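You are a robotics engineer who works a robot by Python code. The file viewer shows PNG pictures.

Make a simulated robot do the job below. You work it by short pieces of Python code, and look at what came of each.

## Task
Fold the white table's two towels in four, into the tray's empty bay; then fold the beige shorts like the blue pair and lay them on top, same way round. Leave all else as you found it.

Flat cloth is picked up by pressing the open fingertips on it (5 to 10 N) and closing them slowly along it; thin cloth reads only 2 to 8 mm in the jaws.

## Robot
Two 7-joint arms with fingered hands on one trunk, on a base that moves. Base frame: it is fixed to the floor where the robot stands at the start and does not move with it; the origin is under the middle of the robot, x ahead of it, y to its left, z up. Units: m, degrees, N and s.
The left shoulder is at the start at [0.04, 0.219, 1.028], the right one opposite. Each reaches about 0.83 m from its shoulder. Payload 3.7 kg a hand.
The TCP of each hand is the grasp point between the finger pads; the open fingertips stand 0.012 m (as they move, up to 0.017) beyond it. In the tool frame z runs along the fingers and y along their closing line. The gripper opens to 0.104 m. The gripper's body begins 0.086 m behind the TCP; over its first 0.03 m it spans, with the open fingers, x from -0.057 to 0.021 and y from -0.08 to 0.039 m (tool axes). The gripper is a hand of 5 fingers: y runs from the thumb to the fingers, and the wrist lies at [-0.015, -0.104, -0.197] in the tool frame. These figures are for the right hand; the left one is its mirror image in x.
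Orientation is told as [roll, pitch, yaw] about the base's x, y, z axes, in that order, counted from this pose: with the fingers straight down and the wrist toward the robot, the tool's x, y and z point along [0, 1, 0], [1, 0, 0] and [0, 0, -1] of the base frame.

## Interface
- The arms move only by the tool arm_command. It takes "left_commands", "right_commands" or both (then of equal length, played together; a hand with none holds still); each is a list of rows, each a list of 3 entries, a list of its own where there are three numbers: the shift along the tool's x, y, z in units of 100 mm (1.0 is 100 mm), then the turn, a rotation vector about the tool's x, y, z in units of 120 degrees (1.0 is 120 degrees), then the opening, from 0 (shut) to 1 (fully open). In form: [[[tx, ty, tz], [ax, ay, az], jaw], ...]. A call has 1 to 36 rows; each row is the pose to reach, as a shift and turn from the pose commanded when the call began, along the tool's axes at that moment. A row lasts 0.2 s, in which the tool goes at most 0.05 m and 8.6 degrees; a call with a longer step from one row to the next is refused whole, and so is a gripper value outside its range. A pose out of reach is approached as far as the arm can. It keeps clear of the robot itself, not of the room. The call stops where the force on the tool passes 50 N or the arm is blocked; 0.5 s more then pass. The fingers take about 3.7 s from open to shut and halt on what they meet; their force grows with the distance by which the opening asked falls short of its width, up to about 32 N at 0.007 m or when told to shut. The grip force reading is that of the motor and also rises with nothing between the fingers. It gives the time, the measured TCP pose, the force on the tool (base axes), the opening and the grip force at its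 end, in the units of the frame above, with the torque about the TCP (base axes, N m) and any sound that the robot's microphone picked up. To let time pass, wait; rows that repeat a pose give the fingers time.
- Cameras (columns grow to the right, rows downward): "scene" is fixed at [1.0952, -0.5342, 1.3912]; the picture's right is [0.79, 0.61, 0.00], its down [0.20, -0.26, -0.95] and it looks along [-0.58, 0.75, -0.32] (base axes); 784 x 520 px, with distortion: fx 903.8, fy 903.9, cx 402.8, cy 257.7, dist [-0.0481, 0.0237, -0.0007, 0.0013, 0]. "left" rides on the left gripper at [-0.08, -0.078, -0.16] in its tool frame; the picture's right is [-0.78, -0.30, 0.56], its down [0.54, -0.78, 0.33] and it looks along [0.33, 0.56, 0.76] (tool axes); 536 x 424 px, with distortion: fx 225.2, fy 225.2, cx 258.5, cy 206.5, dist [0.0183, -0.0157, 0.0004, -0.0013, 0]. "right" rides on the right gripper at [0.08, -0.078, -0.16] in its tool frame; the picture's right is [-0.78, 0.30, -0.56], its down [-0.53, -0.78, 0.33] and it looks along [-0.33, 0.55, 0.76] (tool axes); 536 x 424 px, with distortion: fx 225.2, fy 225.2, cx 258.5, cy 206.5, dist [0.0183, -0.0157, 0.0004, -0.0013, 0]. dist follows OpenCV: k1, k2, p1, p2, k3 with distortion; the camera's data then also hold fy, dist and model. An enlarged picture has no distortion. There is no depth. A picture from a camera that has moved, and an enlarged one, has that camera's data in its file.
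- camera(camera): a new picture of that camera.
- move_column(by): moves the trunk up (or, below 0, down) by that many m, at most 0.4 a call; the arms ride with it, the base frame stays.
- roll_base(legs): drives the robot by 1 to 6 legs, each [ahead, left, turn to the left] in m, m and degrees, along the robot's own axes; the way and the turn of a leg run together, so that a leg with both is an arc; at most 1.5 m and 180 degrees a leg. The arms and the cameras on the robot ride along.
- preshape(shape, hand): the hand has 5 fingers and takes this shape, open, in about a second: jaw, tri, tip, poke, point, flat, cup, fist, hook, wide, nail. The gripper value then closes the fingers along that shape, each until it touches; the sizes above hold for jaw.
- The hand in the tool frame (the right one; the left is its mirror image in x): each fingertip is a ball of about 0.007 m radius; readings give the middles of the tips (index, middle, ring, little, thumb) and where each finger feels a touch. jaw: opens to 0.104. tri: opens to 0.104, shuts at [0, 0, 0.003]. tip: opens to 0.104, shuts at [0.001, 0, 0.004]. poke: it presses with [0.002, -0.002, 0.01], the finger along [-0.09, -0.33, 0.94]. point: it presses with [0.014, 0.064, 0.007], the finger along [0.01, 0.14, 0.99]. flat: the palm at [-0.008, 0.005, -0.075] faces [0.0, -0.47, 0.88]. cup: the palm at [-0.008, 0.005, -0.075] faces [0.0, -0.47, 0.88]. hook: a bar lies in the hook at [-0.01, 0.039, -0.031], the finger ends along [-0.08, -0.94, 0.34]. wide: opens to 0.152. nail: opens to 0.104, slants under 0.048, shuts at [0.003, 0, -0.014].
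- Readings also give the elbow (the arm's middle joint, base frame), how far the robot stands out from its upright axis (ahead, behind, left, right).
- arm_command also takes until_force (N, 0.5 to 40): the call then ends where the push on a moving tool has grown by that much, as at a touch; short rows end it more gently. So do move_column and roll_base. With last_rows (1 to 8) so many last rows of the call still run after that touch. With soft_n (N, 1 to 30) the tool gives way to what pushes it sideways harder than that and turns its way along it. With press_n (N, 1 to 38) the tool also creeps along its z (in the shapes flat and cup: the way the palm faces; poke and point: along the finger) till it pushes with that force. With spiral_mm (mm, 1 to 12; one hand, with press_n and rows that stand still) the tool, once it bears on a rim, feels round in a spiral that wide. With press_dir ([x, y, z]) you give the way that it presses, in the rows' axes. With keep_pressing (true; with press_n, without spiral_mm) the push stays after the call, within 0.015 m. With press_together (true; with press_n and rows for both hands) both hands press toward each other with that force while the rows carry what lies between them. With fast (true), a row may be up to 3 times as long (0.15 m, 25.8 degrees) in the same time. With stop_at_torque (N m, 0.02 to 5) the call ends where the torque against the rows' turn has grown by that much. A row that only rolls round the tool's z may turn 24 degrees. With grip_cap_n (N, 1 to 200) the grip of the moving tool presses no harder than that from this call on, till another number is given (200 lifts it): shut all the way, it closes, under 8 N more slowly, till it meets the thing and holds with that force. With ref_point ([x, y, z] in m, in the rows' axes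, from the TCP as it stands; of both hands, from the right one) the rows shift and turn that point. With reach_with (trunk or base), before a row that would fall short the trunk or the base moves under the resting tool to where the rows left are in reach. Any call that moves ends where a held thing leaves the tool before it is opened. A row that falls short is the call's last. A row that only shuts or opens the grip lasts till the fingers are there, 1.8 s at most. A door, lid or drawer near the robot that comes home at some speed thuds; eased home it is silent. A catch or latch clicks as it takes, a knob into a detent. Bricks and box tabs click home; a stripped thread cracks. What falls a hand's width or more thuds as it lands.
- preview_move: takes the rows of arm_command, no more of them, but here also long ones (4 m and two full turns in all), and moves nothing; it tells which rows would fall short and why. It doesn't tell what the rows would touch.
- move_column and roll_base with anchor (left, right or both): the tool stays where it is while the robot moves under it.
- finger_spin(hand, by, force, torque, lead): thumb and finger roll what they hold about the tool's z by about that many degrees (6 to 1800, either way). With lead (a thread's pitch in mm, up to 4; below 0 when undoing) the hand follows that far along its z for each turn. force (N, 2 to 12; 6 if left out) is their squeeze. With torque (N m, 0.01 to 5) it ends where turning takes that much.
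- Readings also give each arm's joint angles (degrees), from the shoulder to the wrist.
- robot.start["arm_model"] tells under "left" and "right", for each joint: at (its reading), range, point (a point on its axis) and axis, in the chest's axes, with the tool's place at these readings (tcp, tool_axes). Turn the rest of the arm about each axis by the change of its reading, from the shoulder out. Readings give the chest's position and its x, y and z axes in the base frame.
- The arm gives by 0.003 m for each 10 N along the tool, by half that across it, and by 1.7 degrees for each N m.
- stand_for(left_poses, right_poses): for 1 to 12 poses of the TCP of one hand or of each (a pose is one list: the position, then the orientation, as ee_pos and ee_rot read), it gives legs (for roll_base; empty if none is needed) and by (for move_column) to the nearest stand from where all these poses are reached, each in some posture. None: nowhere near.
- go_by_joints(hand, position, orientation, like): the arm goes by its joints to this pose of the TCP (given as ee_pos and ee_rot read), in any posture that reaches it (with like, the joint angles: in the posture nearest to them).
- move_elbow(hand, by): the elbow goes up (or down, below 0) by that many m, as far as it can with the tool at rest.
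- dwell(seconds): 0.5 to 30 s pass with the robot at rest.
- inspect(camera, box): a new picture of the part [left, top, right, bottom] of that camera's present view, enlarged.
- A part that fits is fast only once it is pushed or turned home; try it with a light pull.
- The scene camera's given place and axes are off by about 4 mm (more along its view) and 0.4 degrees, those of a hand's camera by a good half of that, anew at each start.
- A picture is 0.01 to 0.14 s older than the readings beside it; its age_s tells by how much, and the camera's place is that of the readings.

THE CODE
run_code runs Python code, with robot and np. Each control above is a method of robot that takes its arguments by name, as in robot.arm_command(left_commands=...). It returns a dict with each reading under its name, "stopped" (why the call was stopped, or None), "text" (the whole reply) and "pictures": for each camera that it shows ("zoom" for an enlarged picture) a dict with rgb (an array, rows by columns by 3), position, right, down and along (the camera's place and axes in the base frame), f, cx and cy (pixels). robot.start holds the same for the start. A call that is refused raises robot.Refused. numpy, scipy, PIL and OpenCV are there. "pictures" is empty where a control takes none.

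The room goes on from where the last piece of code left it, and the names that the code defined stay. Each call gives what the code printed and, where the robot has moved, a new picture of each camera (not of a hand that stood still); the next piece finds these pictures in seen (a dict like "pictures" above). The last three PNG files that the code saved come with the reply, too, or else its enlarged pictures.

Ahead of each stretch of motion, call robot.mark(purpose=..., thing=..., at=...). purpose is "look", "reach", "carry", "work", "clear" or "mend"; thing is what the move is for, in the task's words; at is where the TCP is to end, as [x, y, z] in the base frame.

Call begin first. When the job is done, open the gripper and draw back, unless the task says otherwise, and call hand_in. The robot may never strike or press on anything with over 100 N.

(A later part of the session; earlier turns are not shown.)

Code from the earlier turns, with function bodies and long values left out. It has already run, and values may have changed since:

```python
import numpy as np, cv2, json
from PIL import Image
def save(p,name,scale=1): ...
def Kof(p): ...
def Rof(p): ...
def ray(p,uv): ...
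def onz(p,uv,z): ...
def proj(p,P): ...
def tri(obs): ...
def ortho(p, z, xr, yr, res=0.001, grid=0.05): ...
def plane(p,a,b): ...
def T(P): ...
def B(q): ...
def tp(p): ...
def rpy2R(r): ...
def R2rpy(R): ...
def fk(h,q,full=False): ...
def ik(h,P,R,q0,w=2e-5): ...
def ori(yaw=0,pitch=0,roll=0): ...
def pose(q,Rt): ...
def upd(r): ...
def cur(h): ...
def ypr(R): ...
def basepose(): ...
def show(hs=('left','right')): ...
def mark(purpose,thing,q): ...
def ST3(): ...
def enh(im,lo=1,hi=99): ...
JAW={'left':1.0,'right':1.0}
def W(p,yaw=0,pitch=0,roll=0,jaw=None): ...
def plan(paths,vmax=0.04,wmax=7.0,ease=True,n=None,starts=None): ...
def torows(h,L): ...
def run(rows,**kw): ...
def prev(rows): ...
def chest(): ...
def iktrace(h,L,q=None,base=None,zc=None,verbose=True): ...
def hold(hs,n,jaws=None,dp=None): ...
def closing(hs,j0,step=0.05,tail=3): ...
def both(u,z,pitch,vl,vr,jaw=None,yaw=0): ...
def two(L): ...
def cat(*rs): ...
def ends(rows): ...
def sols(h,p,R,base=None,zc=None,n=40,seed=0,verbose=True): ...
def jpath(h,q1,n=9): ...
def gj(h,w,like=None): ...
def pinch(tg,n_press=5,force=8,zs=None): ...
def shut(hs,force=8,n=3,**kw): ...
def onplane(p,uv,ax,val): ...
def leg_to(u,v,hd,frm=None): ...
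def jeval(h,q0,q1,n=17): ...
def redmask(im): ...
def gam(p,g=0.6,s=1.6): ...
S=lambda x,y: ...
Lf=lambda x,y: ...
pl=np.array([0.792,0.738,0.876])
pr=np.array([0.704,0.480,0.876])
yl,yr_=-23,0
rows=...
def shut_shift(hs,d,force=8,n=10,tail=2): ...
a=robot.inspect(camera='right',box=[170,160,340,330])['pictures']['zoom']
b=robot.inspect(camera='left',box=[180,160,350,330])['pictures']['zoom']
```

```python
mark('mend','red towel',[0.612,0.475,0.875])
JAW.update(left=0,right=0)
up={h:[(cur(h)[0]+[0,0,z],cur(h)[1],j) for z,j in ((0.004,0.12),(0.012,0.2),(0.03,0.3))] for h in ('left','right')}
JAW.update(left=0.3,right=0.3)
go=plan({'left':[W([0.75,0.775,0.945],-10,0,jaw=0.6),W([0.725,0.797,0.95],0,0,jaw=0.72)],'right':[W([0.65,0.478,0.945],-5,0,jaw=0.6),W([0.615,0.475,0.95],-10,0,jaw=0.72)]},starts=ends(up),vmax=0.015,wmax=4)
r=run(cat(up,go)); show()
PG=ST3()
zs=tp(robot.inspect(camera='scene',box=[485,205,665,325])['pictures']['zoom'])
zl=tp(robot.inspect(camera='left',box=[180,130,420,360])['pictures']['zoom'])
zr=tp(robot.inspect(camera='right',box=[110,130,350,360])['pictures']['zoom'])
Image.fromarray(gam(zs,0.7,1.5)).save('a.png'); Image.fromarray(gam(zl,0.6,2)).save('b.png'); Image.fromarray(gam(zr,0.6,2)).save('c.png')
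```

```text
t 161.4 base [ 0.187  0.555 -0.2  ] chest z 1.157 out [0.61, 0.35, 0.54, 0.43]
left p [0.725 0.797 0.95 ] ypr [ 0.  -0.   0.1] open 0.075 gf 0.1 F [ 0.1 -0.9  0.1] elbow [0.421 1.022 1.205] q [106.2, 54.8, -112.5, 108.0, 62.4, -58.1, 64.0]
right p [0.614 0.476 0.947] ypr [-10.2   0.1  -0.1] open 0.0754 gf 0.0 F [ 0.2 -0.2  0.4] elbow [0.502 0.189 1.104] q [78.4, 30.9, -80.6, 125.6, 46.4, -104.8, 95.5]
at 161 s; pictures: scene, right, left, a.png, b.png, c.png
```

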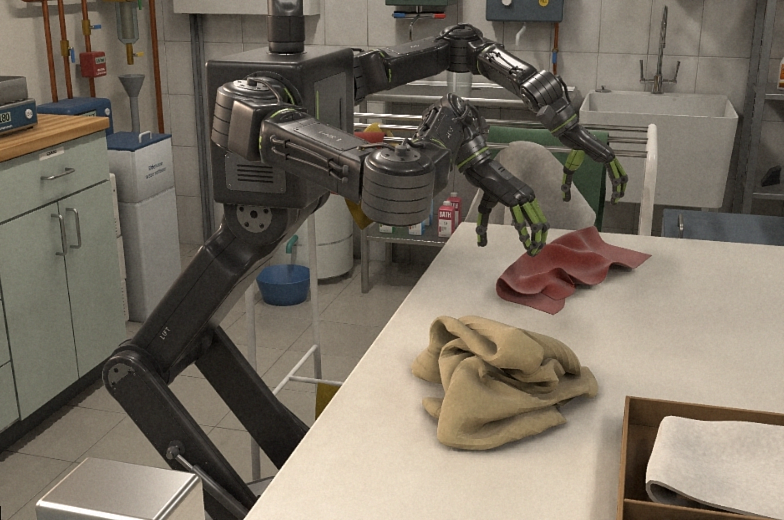

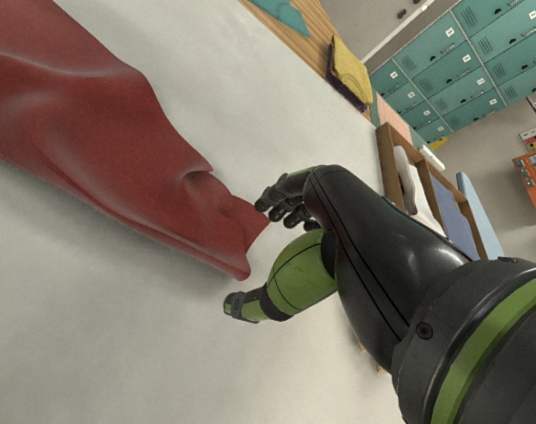

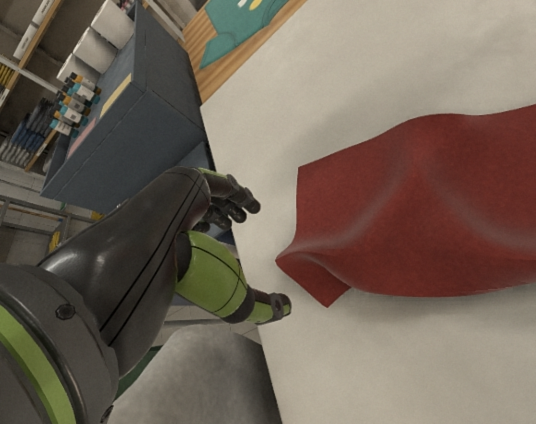

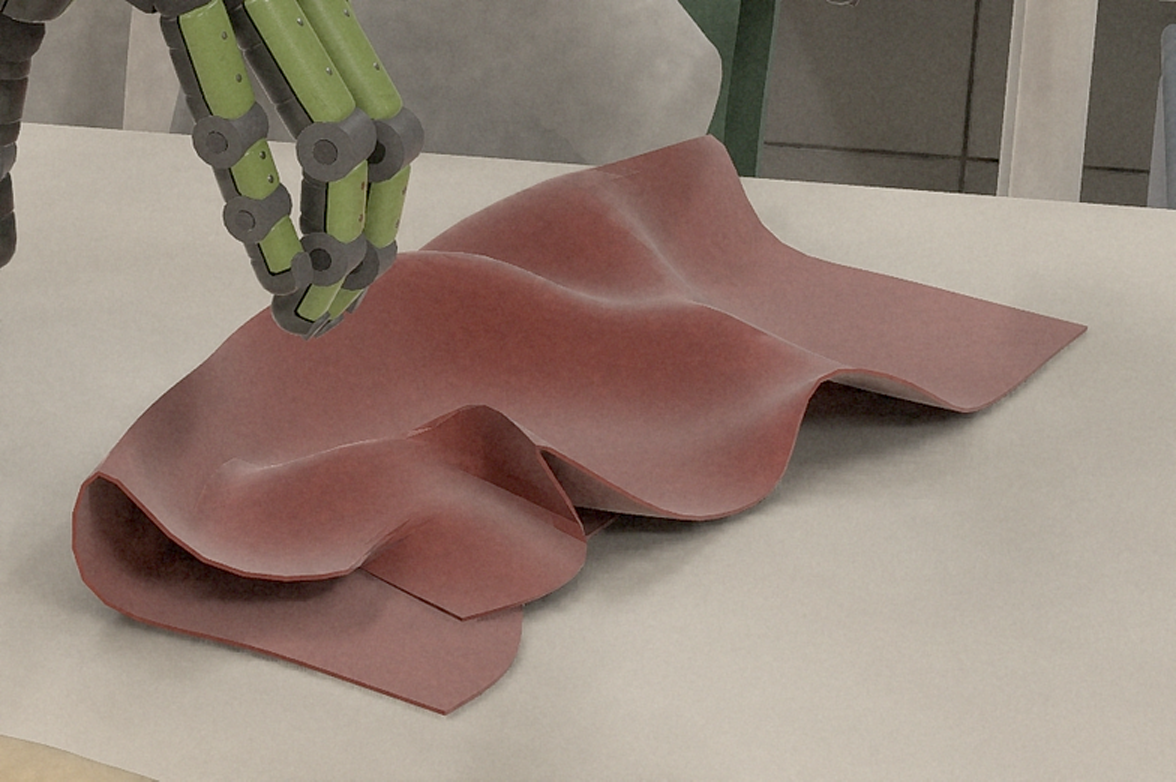

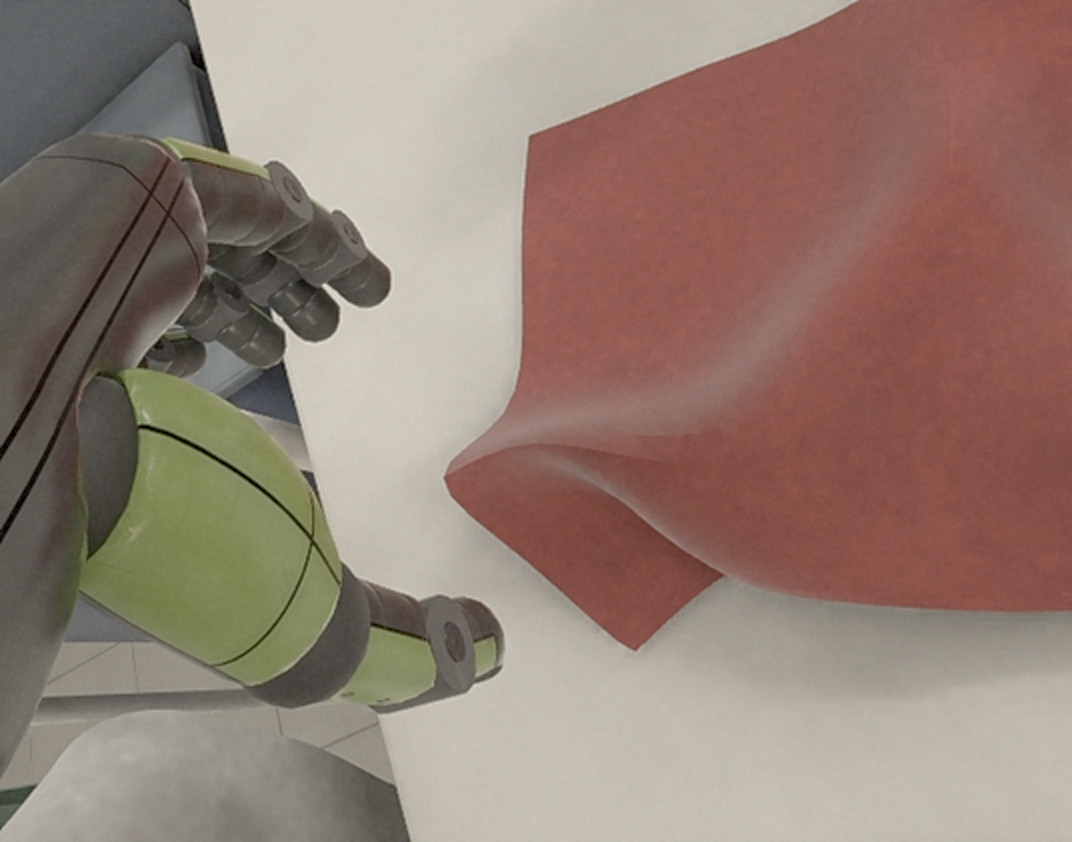

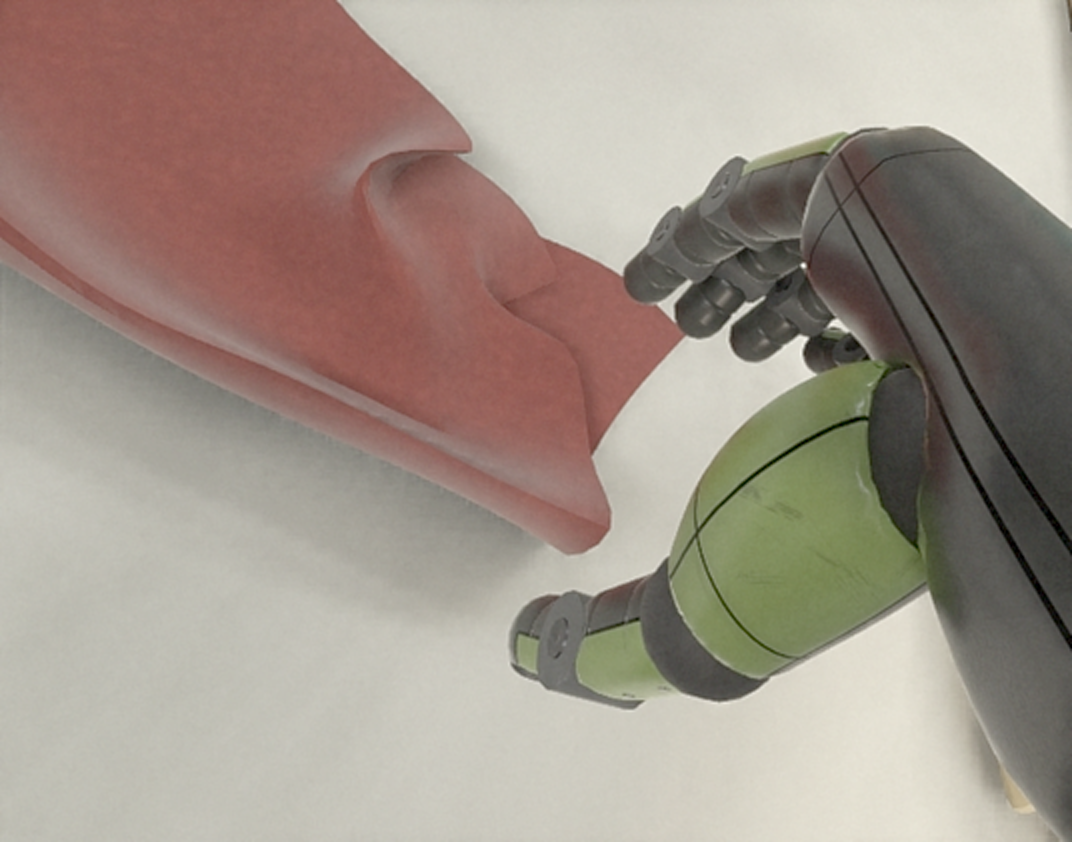

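```python
S=lambda x,y:(x/1.5,y/1.5); H=lambda x,y:(x/2,y/2)
ML,e=tri([(zl,H(446,476)),(zs,S(712,135))]); print('ML',ML,e)
AL=onz(zl,H(529,135),0.859); FL=onz(zl,H(521,370),0.86); BL=onz(zl,H(636,650),0.861); print('AL',AL,'foot',FL,'BL',BL,np.linalg.norm(AL-FL)+np.linalg.norm(FL-ML),np.linalg.norm(BL-ML))
print('scene check AL',tri([(zl,H(529,135)),(zs,S(1087,327))]))
MR,e=tri([(zr,H(609,522)),(zs,S(98,474))]); print('MR',MR,e)
print('loop face',tri([(zr,H(575,554)),(zs,S(73,525))]))
print('BR',tri([(zr,H(683,337)),(zs,S(445,713))]),'AR',tri([(zr,H(556,282)),(zs,S(462,618))]))
print('top foot',tri([(zr,H(578,365)),(zs,S(290,578))]), 'kink',tri([(zr,H(503,303)),(zs,S(395,535))]))
print('crest',[onz(zr,H(*uv),0.888) for uv in [(500,465),(400,415),(250,360)]])
print('crest L',[onz(zl,H(*uv),0.885) for uv in [(530,440),(620,435),(700,432)]])
```

```text
ML [0.735 0.821 0.877] [0.0031327111803256076, 0.003132711180325729]
AL [0.847 0.749 0.859] foot [0.765 0.79  0.86 ] BL [0.674 0.794 0.861] 0.13765550327497175 0.06903177663930198
scene check AL (array([0.848, 0.749, 0.851]), [0.004175239222285152, 0.004175239222284763])
MR [0.606 0.442 0.889] [0.0032536892695804644, 0.003253689269580637]
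loop face (array([0.599, 0.444, 0.875]), [0.0020402166453408156, 0.0020402166453410294])
BR (array([0.697, 0.401, 0.852]), [0.002517320704197577, 0.0025173207041976654]) AR (array([0.695, 0.461, 0.853]), [0.002479113485707067, 0.002479113485707368])
top foot (array([0.657, 0.451, 0.865]), [0.006733501678896716, 0.006733501678896609]) kink (array([0.674, 0.483, 0.865]), [0.0010013092909562412, 0.001001309290956353])
crest [array([0.615, 0.48 , 0.888]), array([0.62 , 0.512, 0.888]), array([0.621, 0.552, 0.888])]
crest L [array([0.733, 0.789, 0.885]), array([0.721, 0.765, 0.885]), array([0.712, 0.746, 0.885])]
at 161 s; pictures: none, as the robot has not moved
```

```python
pl=np.array([0.729,0.795,0.873]); pr=np.array([0.620,0.478,0.873])
rows=plan({'left':[W(pl+[0,0,0.03],-14),W(pl,-14)],'right':[W(pr+[0,0,0.03],-10),W(pr,-10)]},vmax=0.015,wmax=4)
r=run(rows); show()
r=run(hold(('left','right'),2,jaws=[0,0])); show(); print(r['left_fingertips'],r['right_fingertips'])
a=robot.inspect(camera='right',box=[170,160,340,330])['pictures']['zoom']; b=robot.inspect(camera='left',box=[180,160,350,330])['pictures']['zoom']
Image.fromarray(np.hstack([gam(a,0.6,1.3),gam(b,0.6,1.3)])).save('a.png')
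Image.fromarray(gam(robot.inspect(camera='scene',box=[480,210,660,330])['pictures']['zoom'],0.7,1.2)).save('b.png')
```

```text
t 163.4 base [ 0.187  0.555 -0.2  ] chest z 1.1573 out [0.62, 0.35, 0.54, 0.43]
left p [0.729 0.795 0.873] ypr [-13.7  -0.2  -0.1] open 0.075 gf 0.0 F [-0.3 -0.4  0.7] elbow [0.427 1.021 1.17 ] q [96.0, 54.7, -114.2, 102.1, 60.0, -42.2, 50.4]
right p [0.62  0.478 0.874] ypr [-9.7 -0.2 -0. ] open 0.0756 gf 0.1 F [-0.1 -0.6  0.3] elbow [0.492 0.187 1.068] q [71.2, 31.2, -87.8, 121.9, 35.7, -97.2, 96.4]
t 166.8 base [ 0.187  0.555 -0.2  ] chest z 1.1575 out [0.59, 0.35, 0.54, 0.43]
left p [0.729 0.794 0.874] ypr [-13.7  -0.3  -0.1] open 0.0 gf 31.9 F [-0.8 -0.4  3.8] elbow [0.428 1.021 1.171] q [96.1, 54.7, -114.1, 102.0, 60.3, -42.3, 50.2]
right p [0.619 0.478 0.876] ypr [-9.7 -0.2  0.1] open 0.0 gf 31.5 F [-1.2 -0.   4.7] elbow [0.492 0.188 1.069] q [71.4, 31.2, -87.6, 121.8, 36.0, -97.2, 96.3]
[[-0.0066, 0.0065, 0.0056], [0.0097, -0.0025, 0.0018], [0.0282, -0.0012, -0.0003], [0.0426, 0.0031, -0.0135], [0.0002, -0.0057, 0.0022]] [[0.0062, 0.0028, 0.004], [-0.01, 0.001, 0.0047], [-0.028, 0.0008, 0.0012], [-0.0417, 0.002, -0.0122], [-0.0005, -0.0122, 0.004]]
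at 167 s; pictures: scene, right, left, a.png, b.png
```

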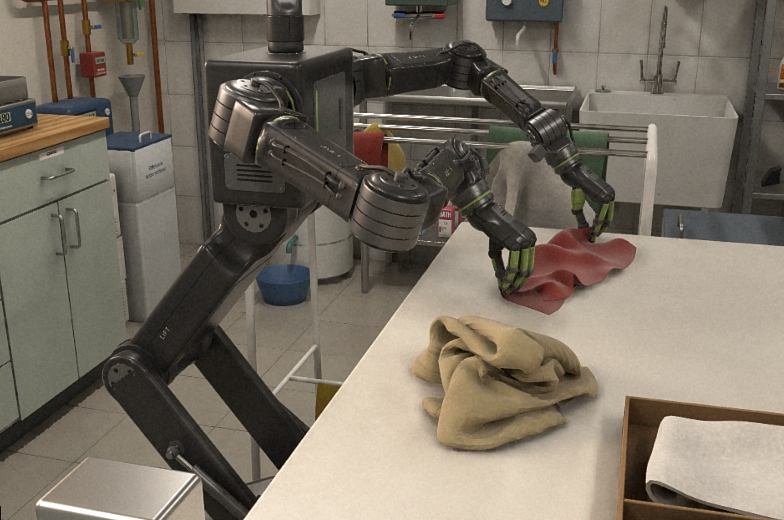

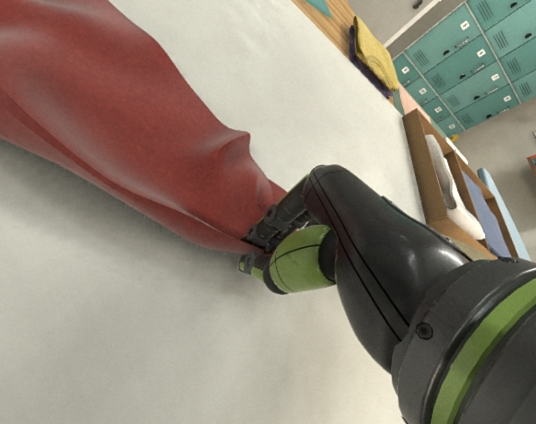

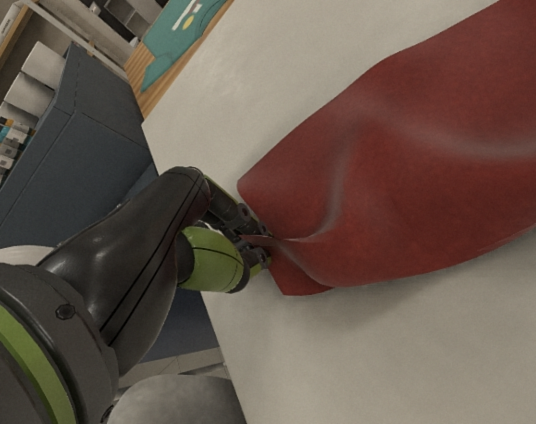

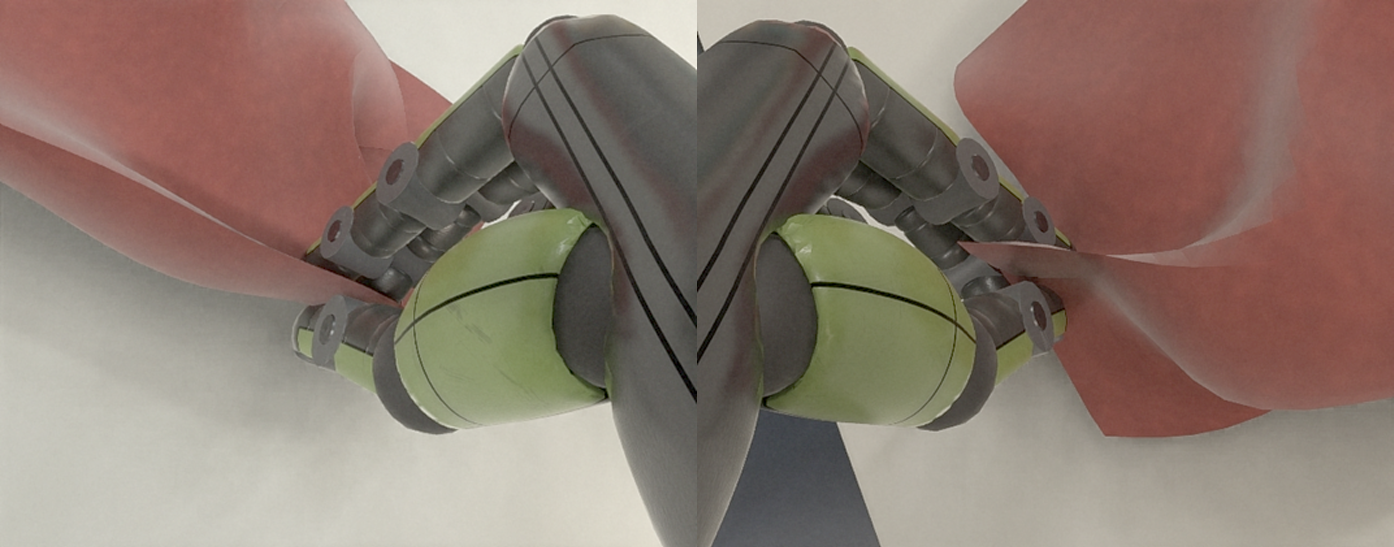

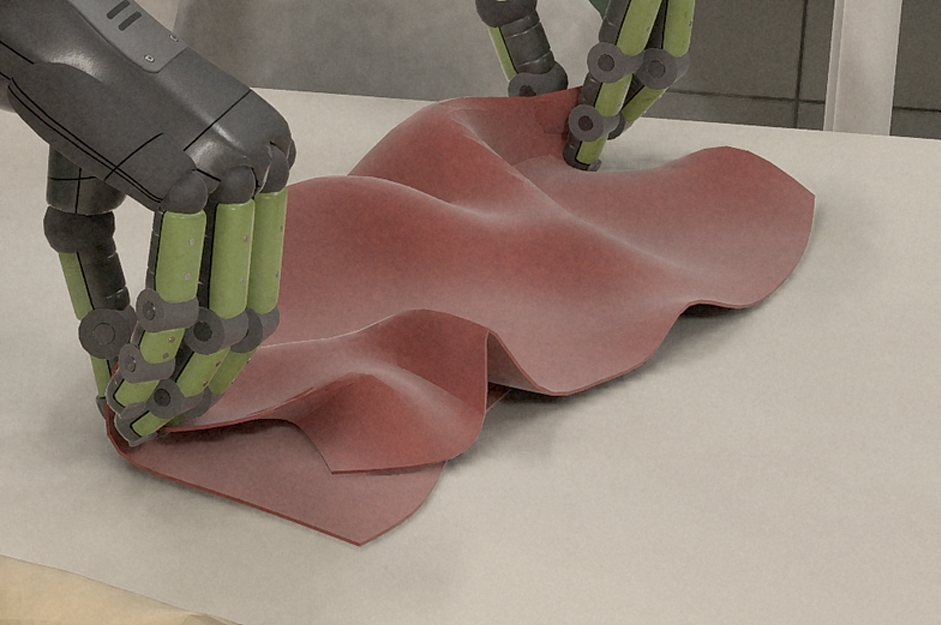

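```python
mark('mend','red towel',[0.64,0.445,1.03])
rows=plan({'left':[W([0.715,0.796,0.93],-12),W([0.64,0.795,1.035],0)],'right':[W([0.622,0.465,0.93],-10),W([0.64,0.443,1.035],0)]},vmax=0.02)
prev(rows); r=run(rows); show()
Image.fromarray(gam(robot.inspect(camera='scene',box=[430,130,650,330])['pictures']['zoom'],0.7,1.5)).save('b.png')
```

```text
11 rows; every row is in reach
left fingertips at the last pose, as now bent (base frame): [[0.281, 0.98, 1.028], [0.266, 0.992, 1.032], [0.261, 1.009, 1.033], [0.257, 1.024, 1.045], [0.267, 0.982, 1.031]]
right fingertips at the last pose, as now bent (base frame): [[0.413, 0.667, 1.028], [0.418, 0.651, 1.027], [0.425, 0.635, 1.031], [0.431, 0.622, 1.044], [0.402, 0.655, 1.028]]
t 169.6 base [ 0.187  0.555 -0.2  ] chest z 1.1574 out [0.5, 0.35, 0.57, 0.47]
left p [0.639 0.796 1.033] ypr [-0.2  0.2 -0.1] open 0.0 gf 32.2 F [ 0.5 -0.3  0.1] elbow [0.365 1.052 1.226] q [118.9, 64.9, -107.9, 125.7, 71.5, -71.7, 64.4]
right p [0.64  0.443 1.032] ypr [-0.3 -0.  -0.1] open 0.0 gf 32.2 F [-0.2 -0.   0. ] elbow [0.484 0.151 1.149] q [86.7, 38.8, -71.0, 122.4, 59.6, -99.0, 75.9]
at 170 s; pictures: scene, right, left, b.png
```

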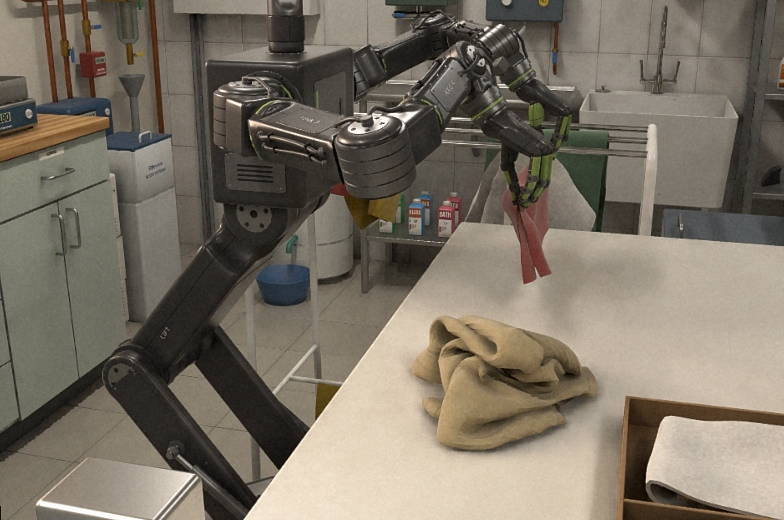

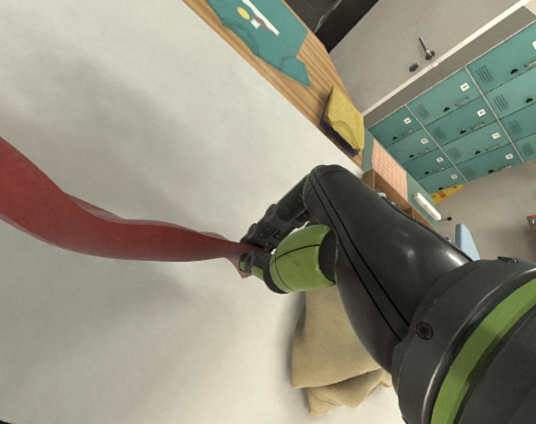

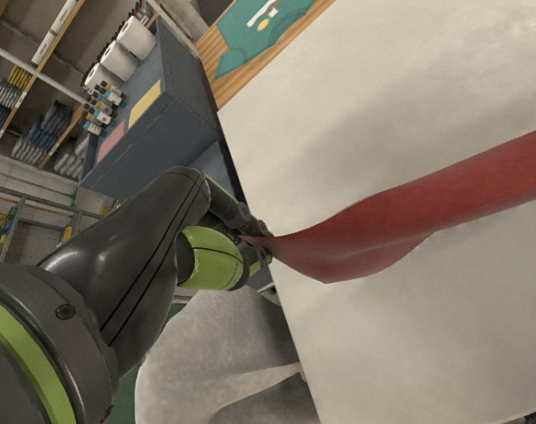

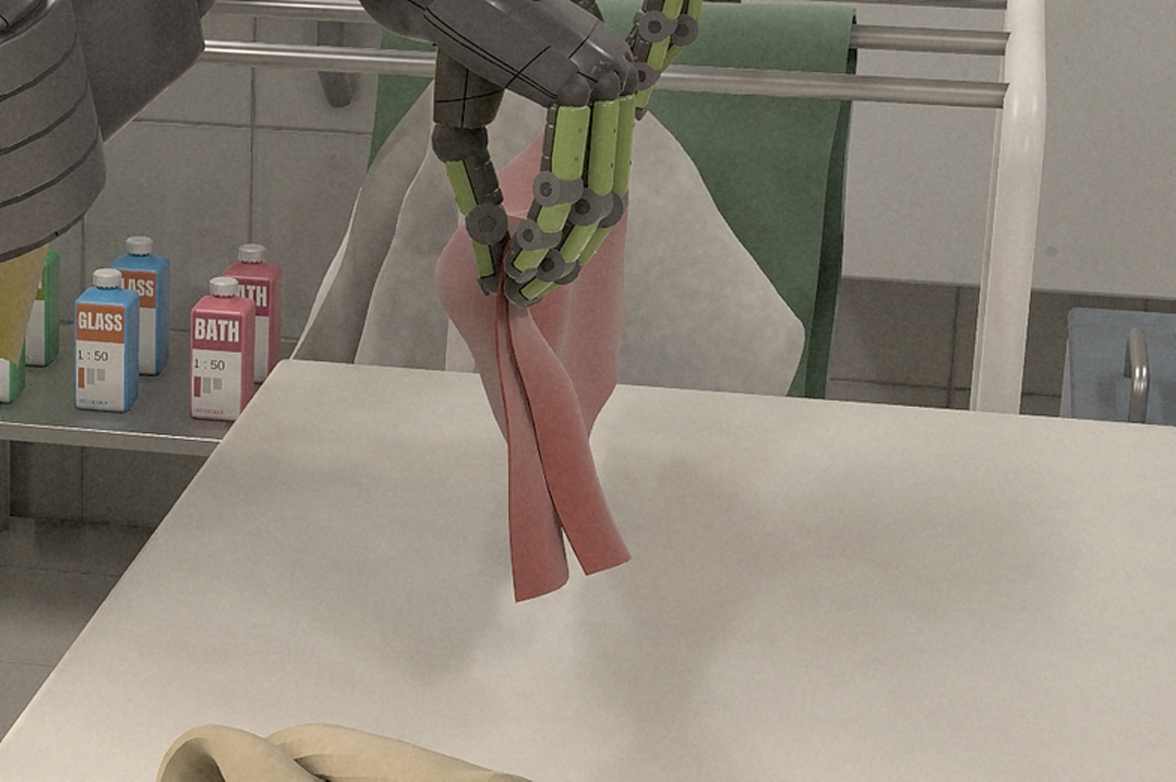

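```python
rows=plan({'left':[W([0.64,0.805,1.035],0)],'right':[W([0.64,0.432,1.035],0)]},n=6,ease=False)
r=run(rows,until_force=1.5); show()
Image.fromarray(gam(robot.inspect(camera='scene',box=[450,130,620,310])['pictures']['zoom'],0.7,1.4)).save('b.png')
a=robot.inspect(camera='right',box=[0,120,300,330])['pictures']['zoom']; b=robot.inspect(camera='left',box=[220,110,536,330])['pictures']['zoom']
Image.fromarray(np.hstack([gam(b,0.6,1.5),gam(a,0.6,1.5)])).save('a.png')
```

```text
t 172.8 base [ 0.187  0.555 -0.2  ] chest z 1.157 out [0.5, 0.35, 0.57, 0.48]
left p [0.64  0.805 1.035] ypr [-0.3  0.2 -0.1] open 0.0 gf 32.2 F [-0.3 -0.7  0.1] elbow [0.359 1.056 1.223] q [119.1, 66.3, -107.7, 125.0, 72.2, -71.6, 62.3]
right p [0.64  0.432 1.035] ypr [ 0.2 -0.1 -0.1] open 0.0 gf 32.0 F [-0.   0.4 -0.6] elbow [0.476 0.139 1.154] q [87.7, 41.2, -71.3, 122.9, 61.0, -97.5, 74.4]
at 174 s; pictures: scene, right, left, b.png, a.png
```

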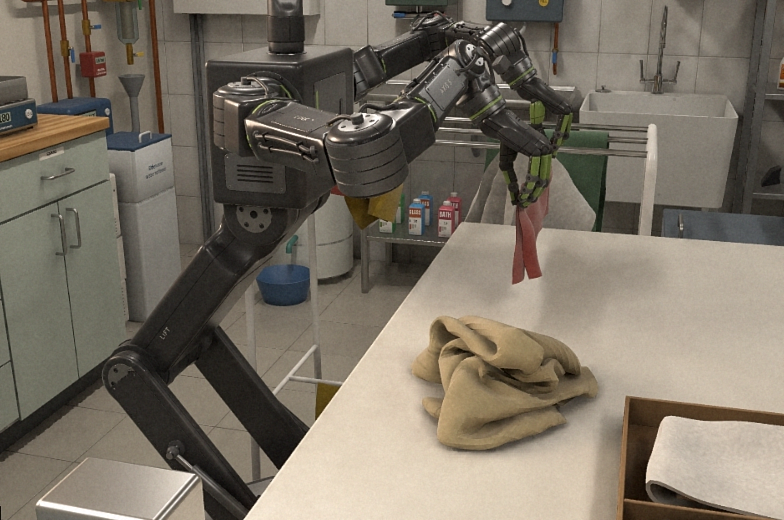

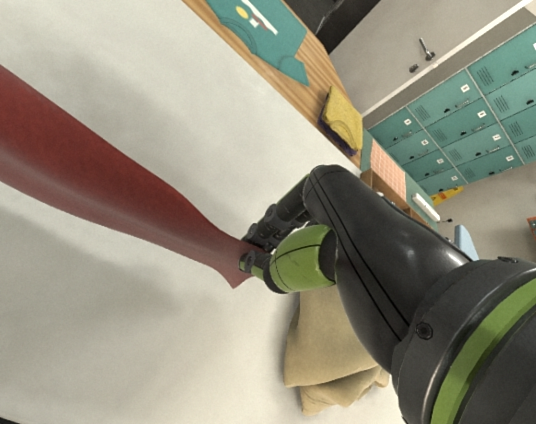

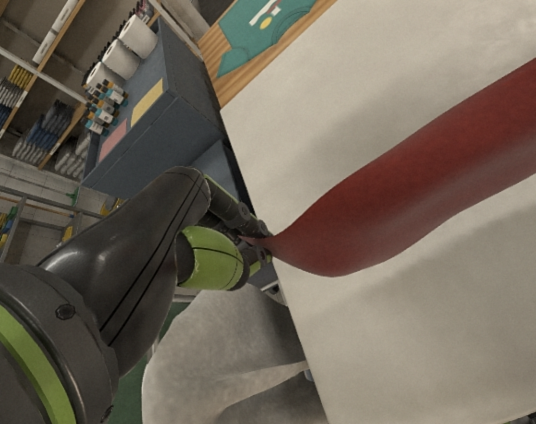

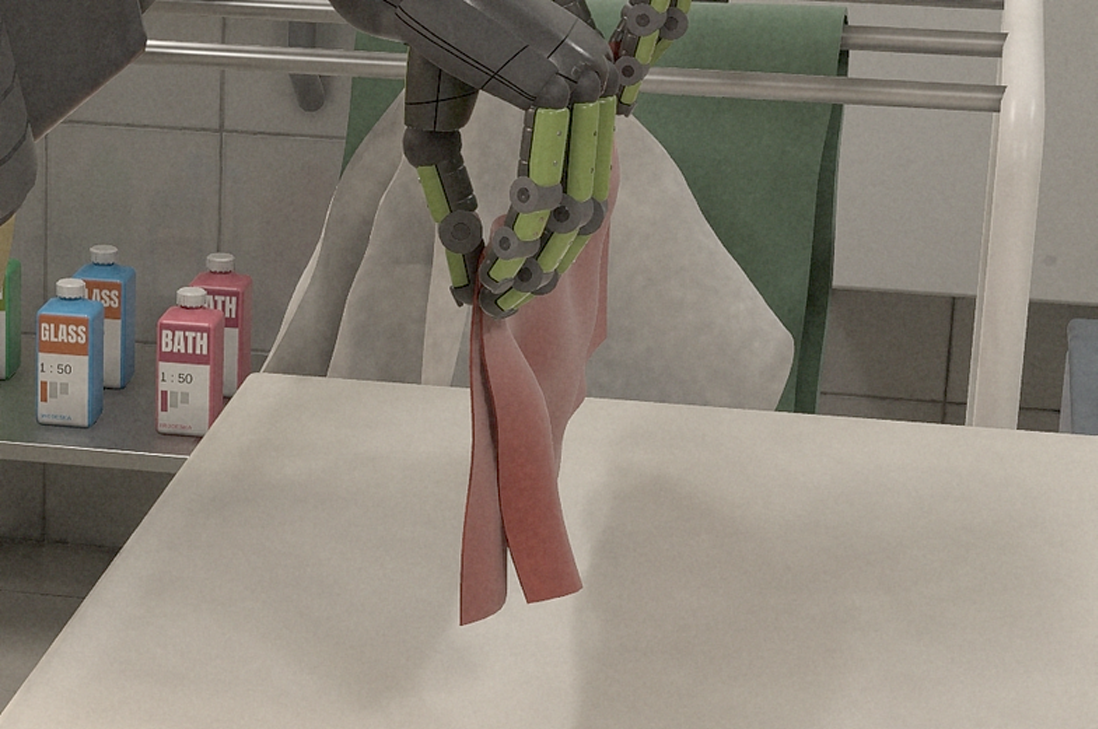

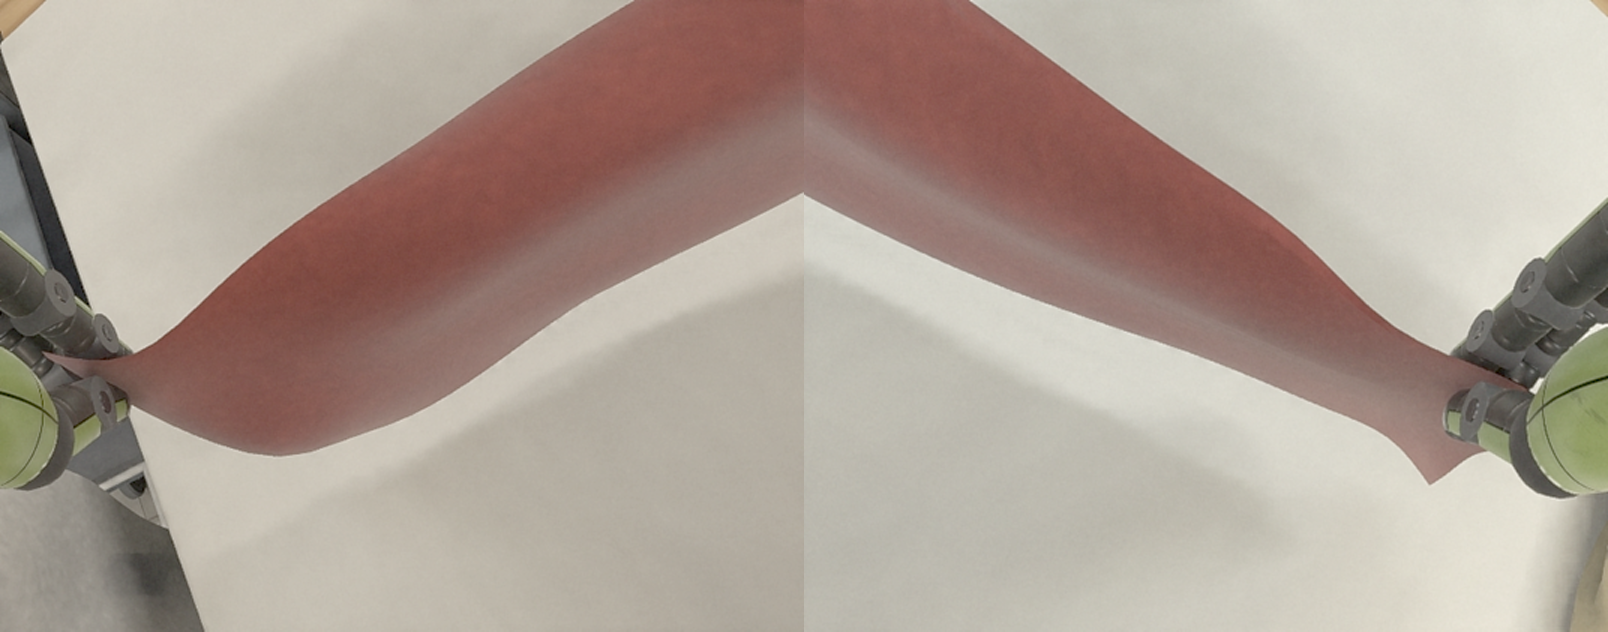

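```python
PH=ST3()
im=gam(PH['left'],0.7,2); im2=gam(PH['right'],0.7,2)
for u,col in ((0.62,(255,255,0)),(0.64,(0,255,0)),(0.66,(0,255,255))):
    for I,k in ((im,'left'),(im2,'right')):
        pts=proj(PH[k],[[u,0.825,1.03],[u,0.825,0.905],[u,0.405,0.905],[u,0.405,1.03]] )*2
        for a,b in (([u,0.825,1.03],[u,0.825,0.905]),([u,0.825,0.905],[u,0.405,0.905]),([u,0.405,0.905],[u,0.405,1.03])):
            q=proj(PH[k],np.linspace(a,b,30))*2
            q=q[(np.abs(q)<1500).all(1)]
            for x,y in q: cv2.circle(I,(int(x),int(y)),2,col,-1)
Image.fromarray(np.hstack([im[150:750,350:],im2[150:750,:700]])).save('a.png')
zs=tp(robot.inspect(camera='scene',box=[450,130,620,310])['pictures']['zoom'])
print(onplane(zs,(607/1.4,338/1.4),1,0.825),onplane(zs,(461/1.4,625/1.4),1,0.405),onplane(zs,(527/1.4,602/1.4),1,0.405))
save(robot.inspect(camera='scene',box=[510,150,570,250])['pictures']['zoom'],'b.png',1.5)
```

```text
[0.643 0.825 0.894] [0.63  0.405 0.894] [0.655 0.405 0.905]
at 174 s; pictures: a.png, b.png
```

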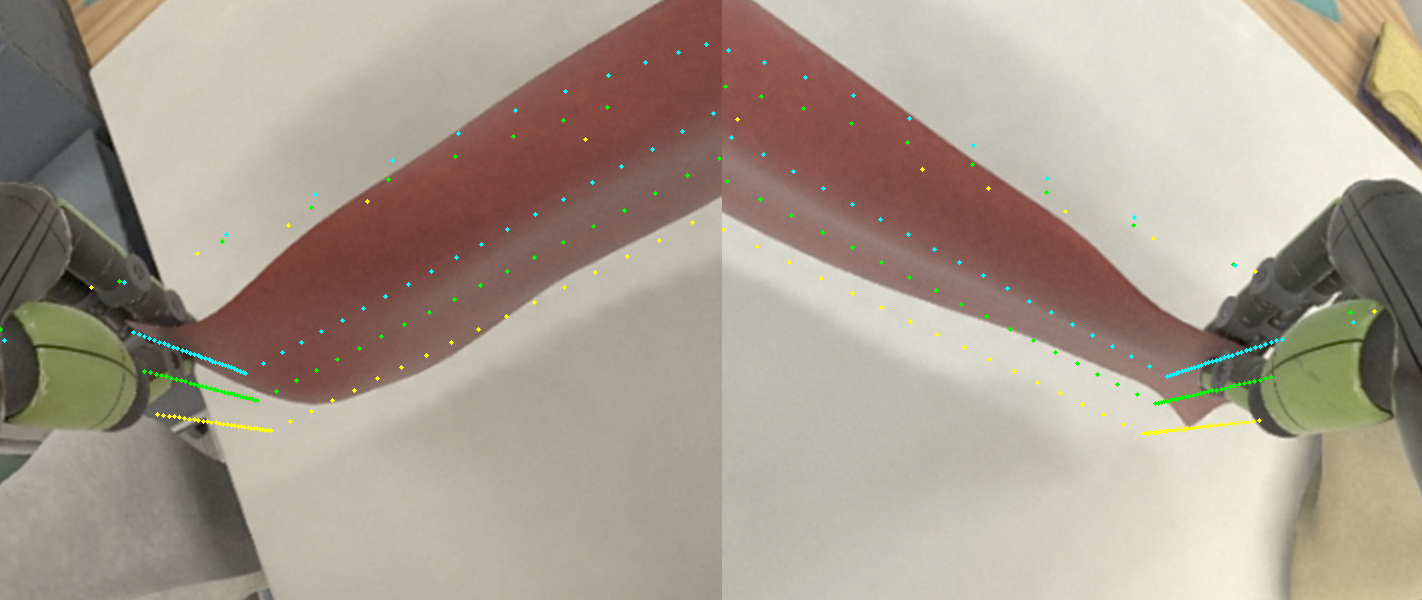

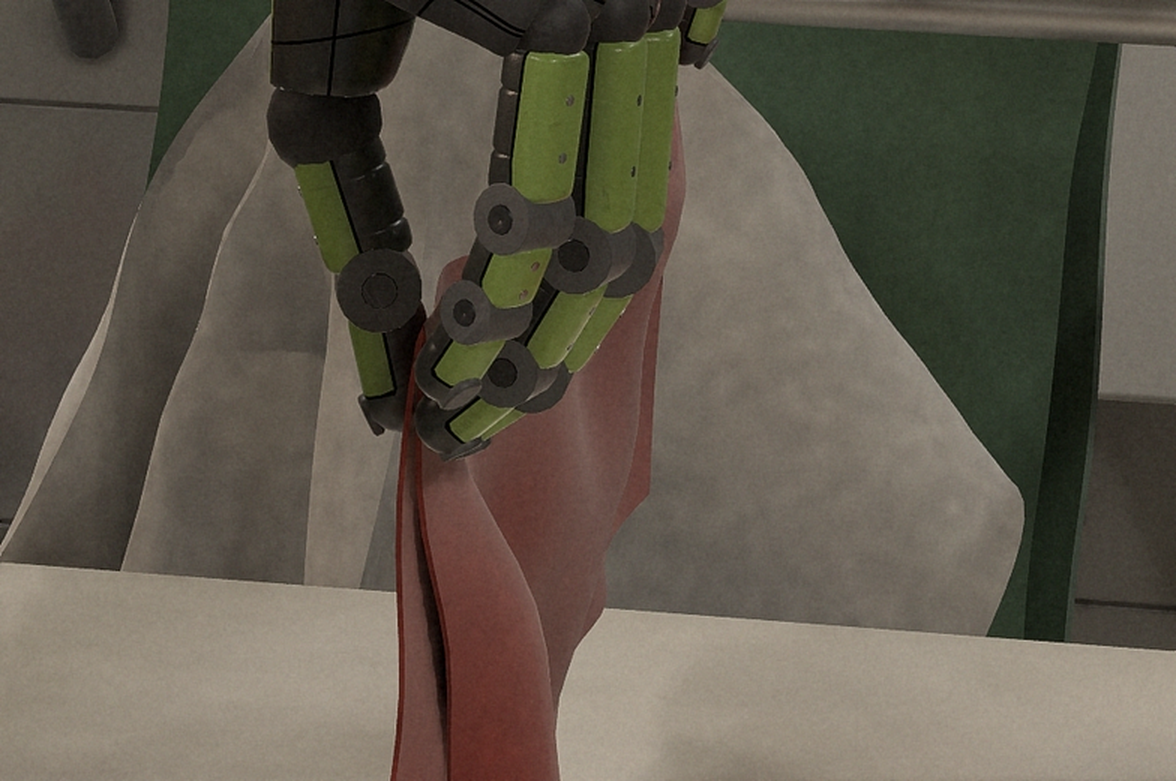

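```python
vl,vr=0.800,0.428
mark('work','red towel',[0.645,vr,0.882])
rows=plan(two([both(0.75,1.04,8,vl,vr),both(0.83,1.025,14,vl,vr),both(0.815,0.992,20,vl,vr),both(0.755,0.976,28,vl,vr),both(0.70,0.943,30,vl,vr),both(0.645,0.882,30,vl,vr)]),vmax=0.02,wmax=5)
prev(rows); iktrace('left',[rows['left'][10],rows['left'][-5],rows['left'][-1]])
r=run(rows); show()
Image.fromarray(gam(robot.inspect(camera='scene',box=[460,190,660,340])['pictures']['zoom'],0.75,1.3)).save('a.png')
```

```text
26 rows; every row is in reach
left fingertips at the last pose, as now bent (base frame): [[0.286, 0.987, 0.882], [0.267, 0.999, 0.879], [0.263, 1.015, 0.882], [0.254, 1.028, 0.894], [0.273, 0.989, 0.879]]
right fingertips at the last pose, as now bent (base frame): [[0.425, 0.656, 0.88], [0.431, 0.641, 0.878], [0.435, 0.624, 0.881], [0.436, 0.609, 0.893], [0.416, 0.646, 0.873]]
left [0.828 0.8   1.028] [ 0. 13.  0.] err 0.000 [ 107.   48. -108.   92.   60.  -51.   59.] elb [0.45 0.99 1.22]
left [0.682 0.8   0.927] [ 0. 30.  0.] err 0.000 [  85.   69. -110.  131.   -1.  -62.   98.] elb [0.36 1.06 1.14]
left [0.645 0.8   0.882] [ 0. 30.  0.] err 0.000 [  77.   69. -114.  134.  -14.  -65.  105.] elb [0.35 1.06 1.12]
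t 179.9 base [ 0.187  0.555 -0.2  ] chest z 1.1583 out [0.48, 0.35, 0.58, 0.5]
left p [0.644 0.8   0.883] ypr [ 0.3 29.9  0.1] open 0.0 gf 32.1 F [ 0.  -0.4  0.3] elbow [0.356 1.063 1.123] q [78.1, 68.8, -115.6, 133.7, -13.9, -66.3, 105.1]
right p [0.645 0.429 0.882] ypr [ 0.1 30.2  0.1] open 0.0 gf 32.0 F [ 0.1 -1.8 -0.4] elbow [0.422 0.122 1.028] q [56.5, 45.6, -91.4, 131.3, -11.8, -85.5, 91.7]
at 180 s; pictures: scene, right, left, a.png
```

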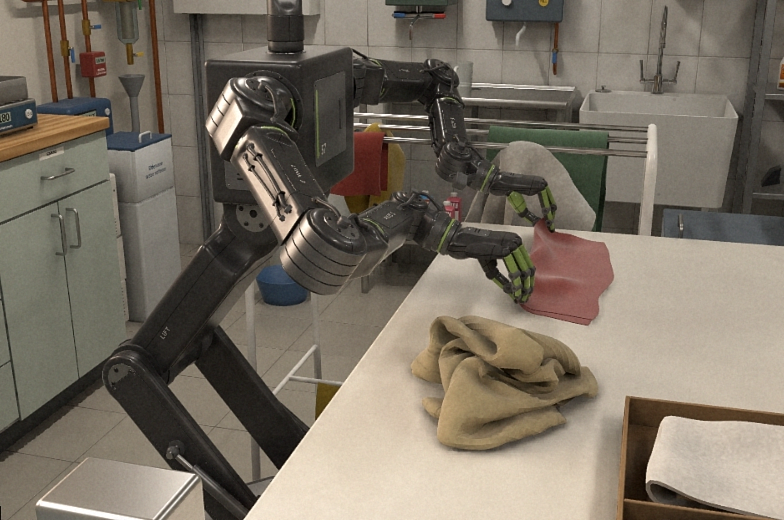

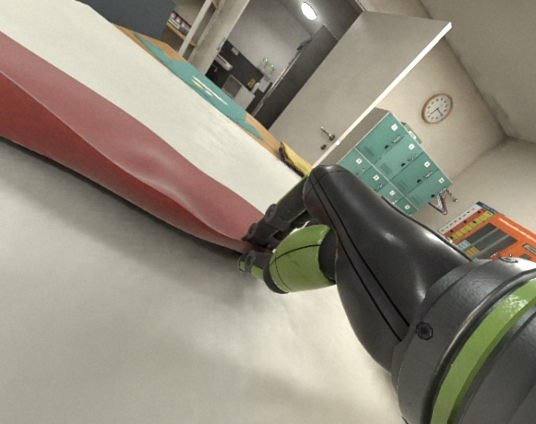

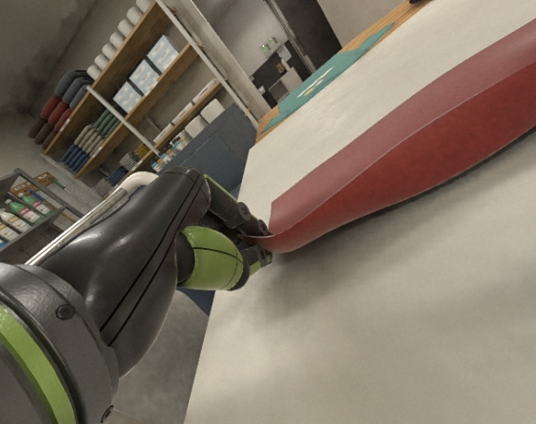

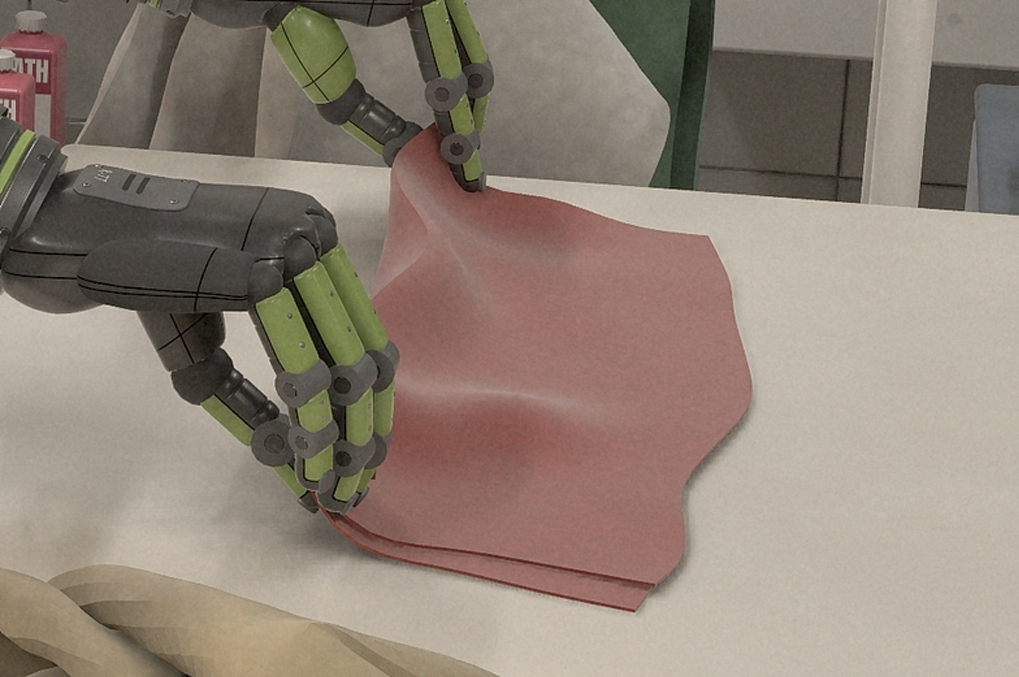

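```python
rel={h:[(cur(h)[0]+np.array([-0.003,0,0.0014])*i,cur(h)[1],j) for i,j in enumerate([0.15,0.3,0.42,0.5,0.5,0.5,0.5],1)] for h in ('left','right')}
J0=dict(JAW); JAW.update(left=0.5,right=0.5)
go=plan({'left':[W([0.622,0.80,0.94],0,22),W([0.66,0.83,0.99],0,8),W([0.69,0.86,1.03],0,0,jaw=0.7)],
         'right':[W([0.622,0.43,0.94],0,22),W([0.66,0.44,0.98],12,10,jaw=0.7),W([0.70,0.48,1.0],35,3,jaw=0.85)]},starts=ends(rel))
JAW.update(J0)
rows=cat(rel,go); prev(rows)
mark('clear','red towel',[0.70,0.48,1.0])
r=run(rows); show()
PI=ST3()
zs=tp(robot.inspect(camera='scene',box=[470,200,660,340])['pictures']['zoom'])
Image.fromarray(gam(zs,0.75,1.3)).save('a.png')
xr,yr=(0.55,0.85),(0.33,0.9)
ims=[gam({'rgb':ortho(PI[k],z,xr,yr,res=0.0008)},0.7,1) for k,z in (('right',0.864),('left',0.864))]
Image.fromarray(np.vstack(ims)).save('c.png')
```

```text
16 rows; every row is in reach
left fingertips at the last pose, as now bent (base frame): [[0.303, 1.059, 1.024], [0.285, 1.071, 1.029], [0.282, 1.088, 1.03], [0.279, 1.103, 1.042], [0.29, 1.061, 1.028]]
right fingertips at the last pose, as now bent (base frame): [[0.45, 0.723, 0.996], [0.462, 0.713, 0.995], [0.477, 0.703, 0.999], [0.489, 0.696, 1.012], [0.447, 0.708, 0.996]]
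t 184.2 base [ 0.187  0.555 -0.2  ] chest z 1.1571 out [0.59, 0.35, 0.58, 0.48]
left p [0.69  0.86  1.029] ypr [-0.3  0.2  0.1] open 0.0745 gf 0.0 F [-0.5 -0.2  0.1] elbow [0.358 1.061 1.202] q [110.9, 68.3, -101.7, 111.9, 73.2, -67.7, 47.6]
right p [0.7   0.479 1.   ] ypr [34.8  3.1  0.1] open 0.0868 gf 0.2 F [-0.  -0.5 -0.1] elbow [0.48  0.148 1.124] q [81.0, 39.5, -71.9, 107.7, 65.8, -69.4, 33.0]
at 184 s; pictures: scene, right, left, a.png, c.png
```

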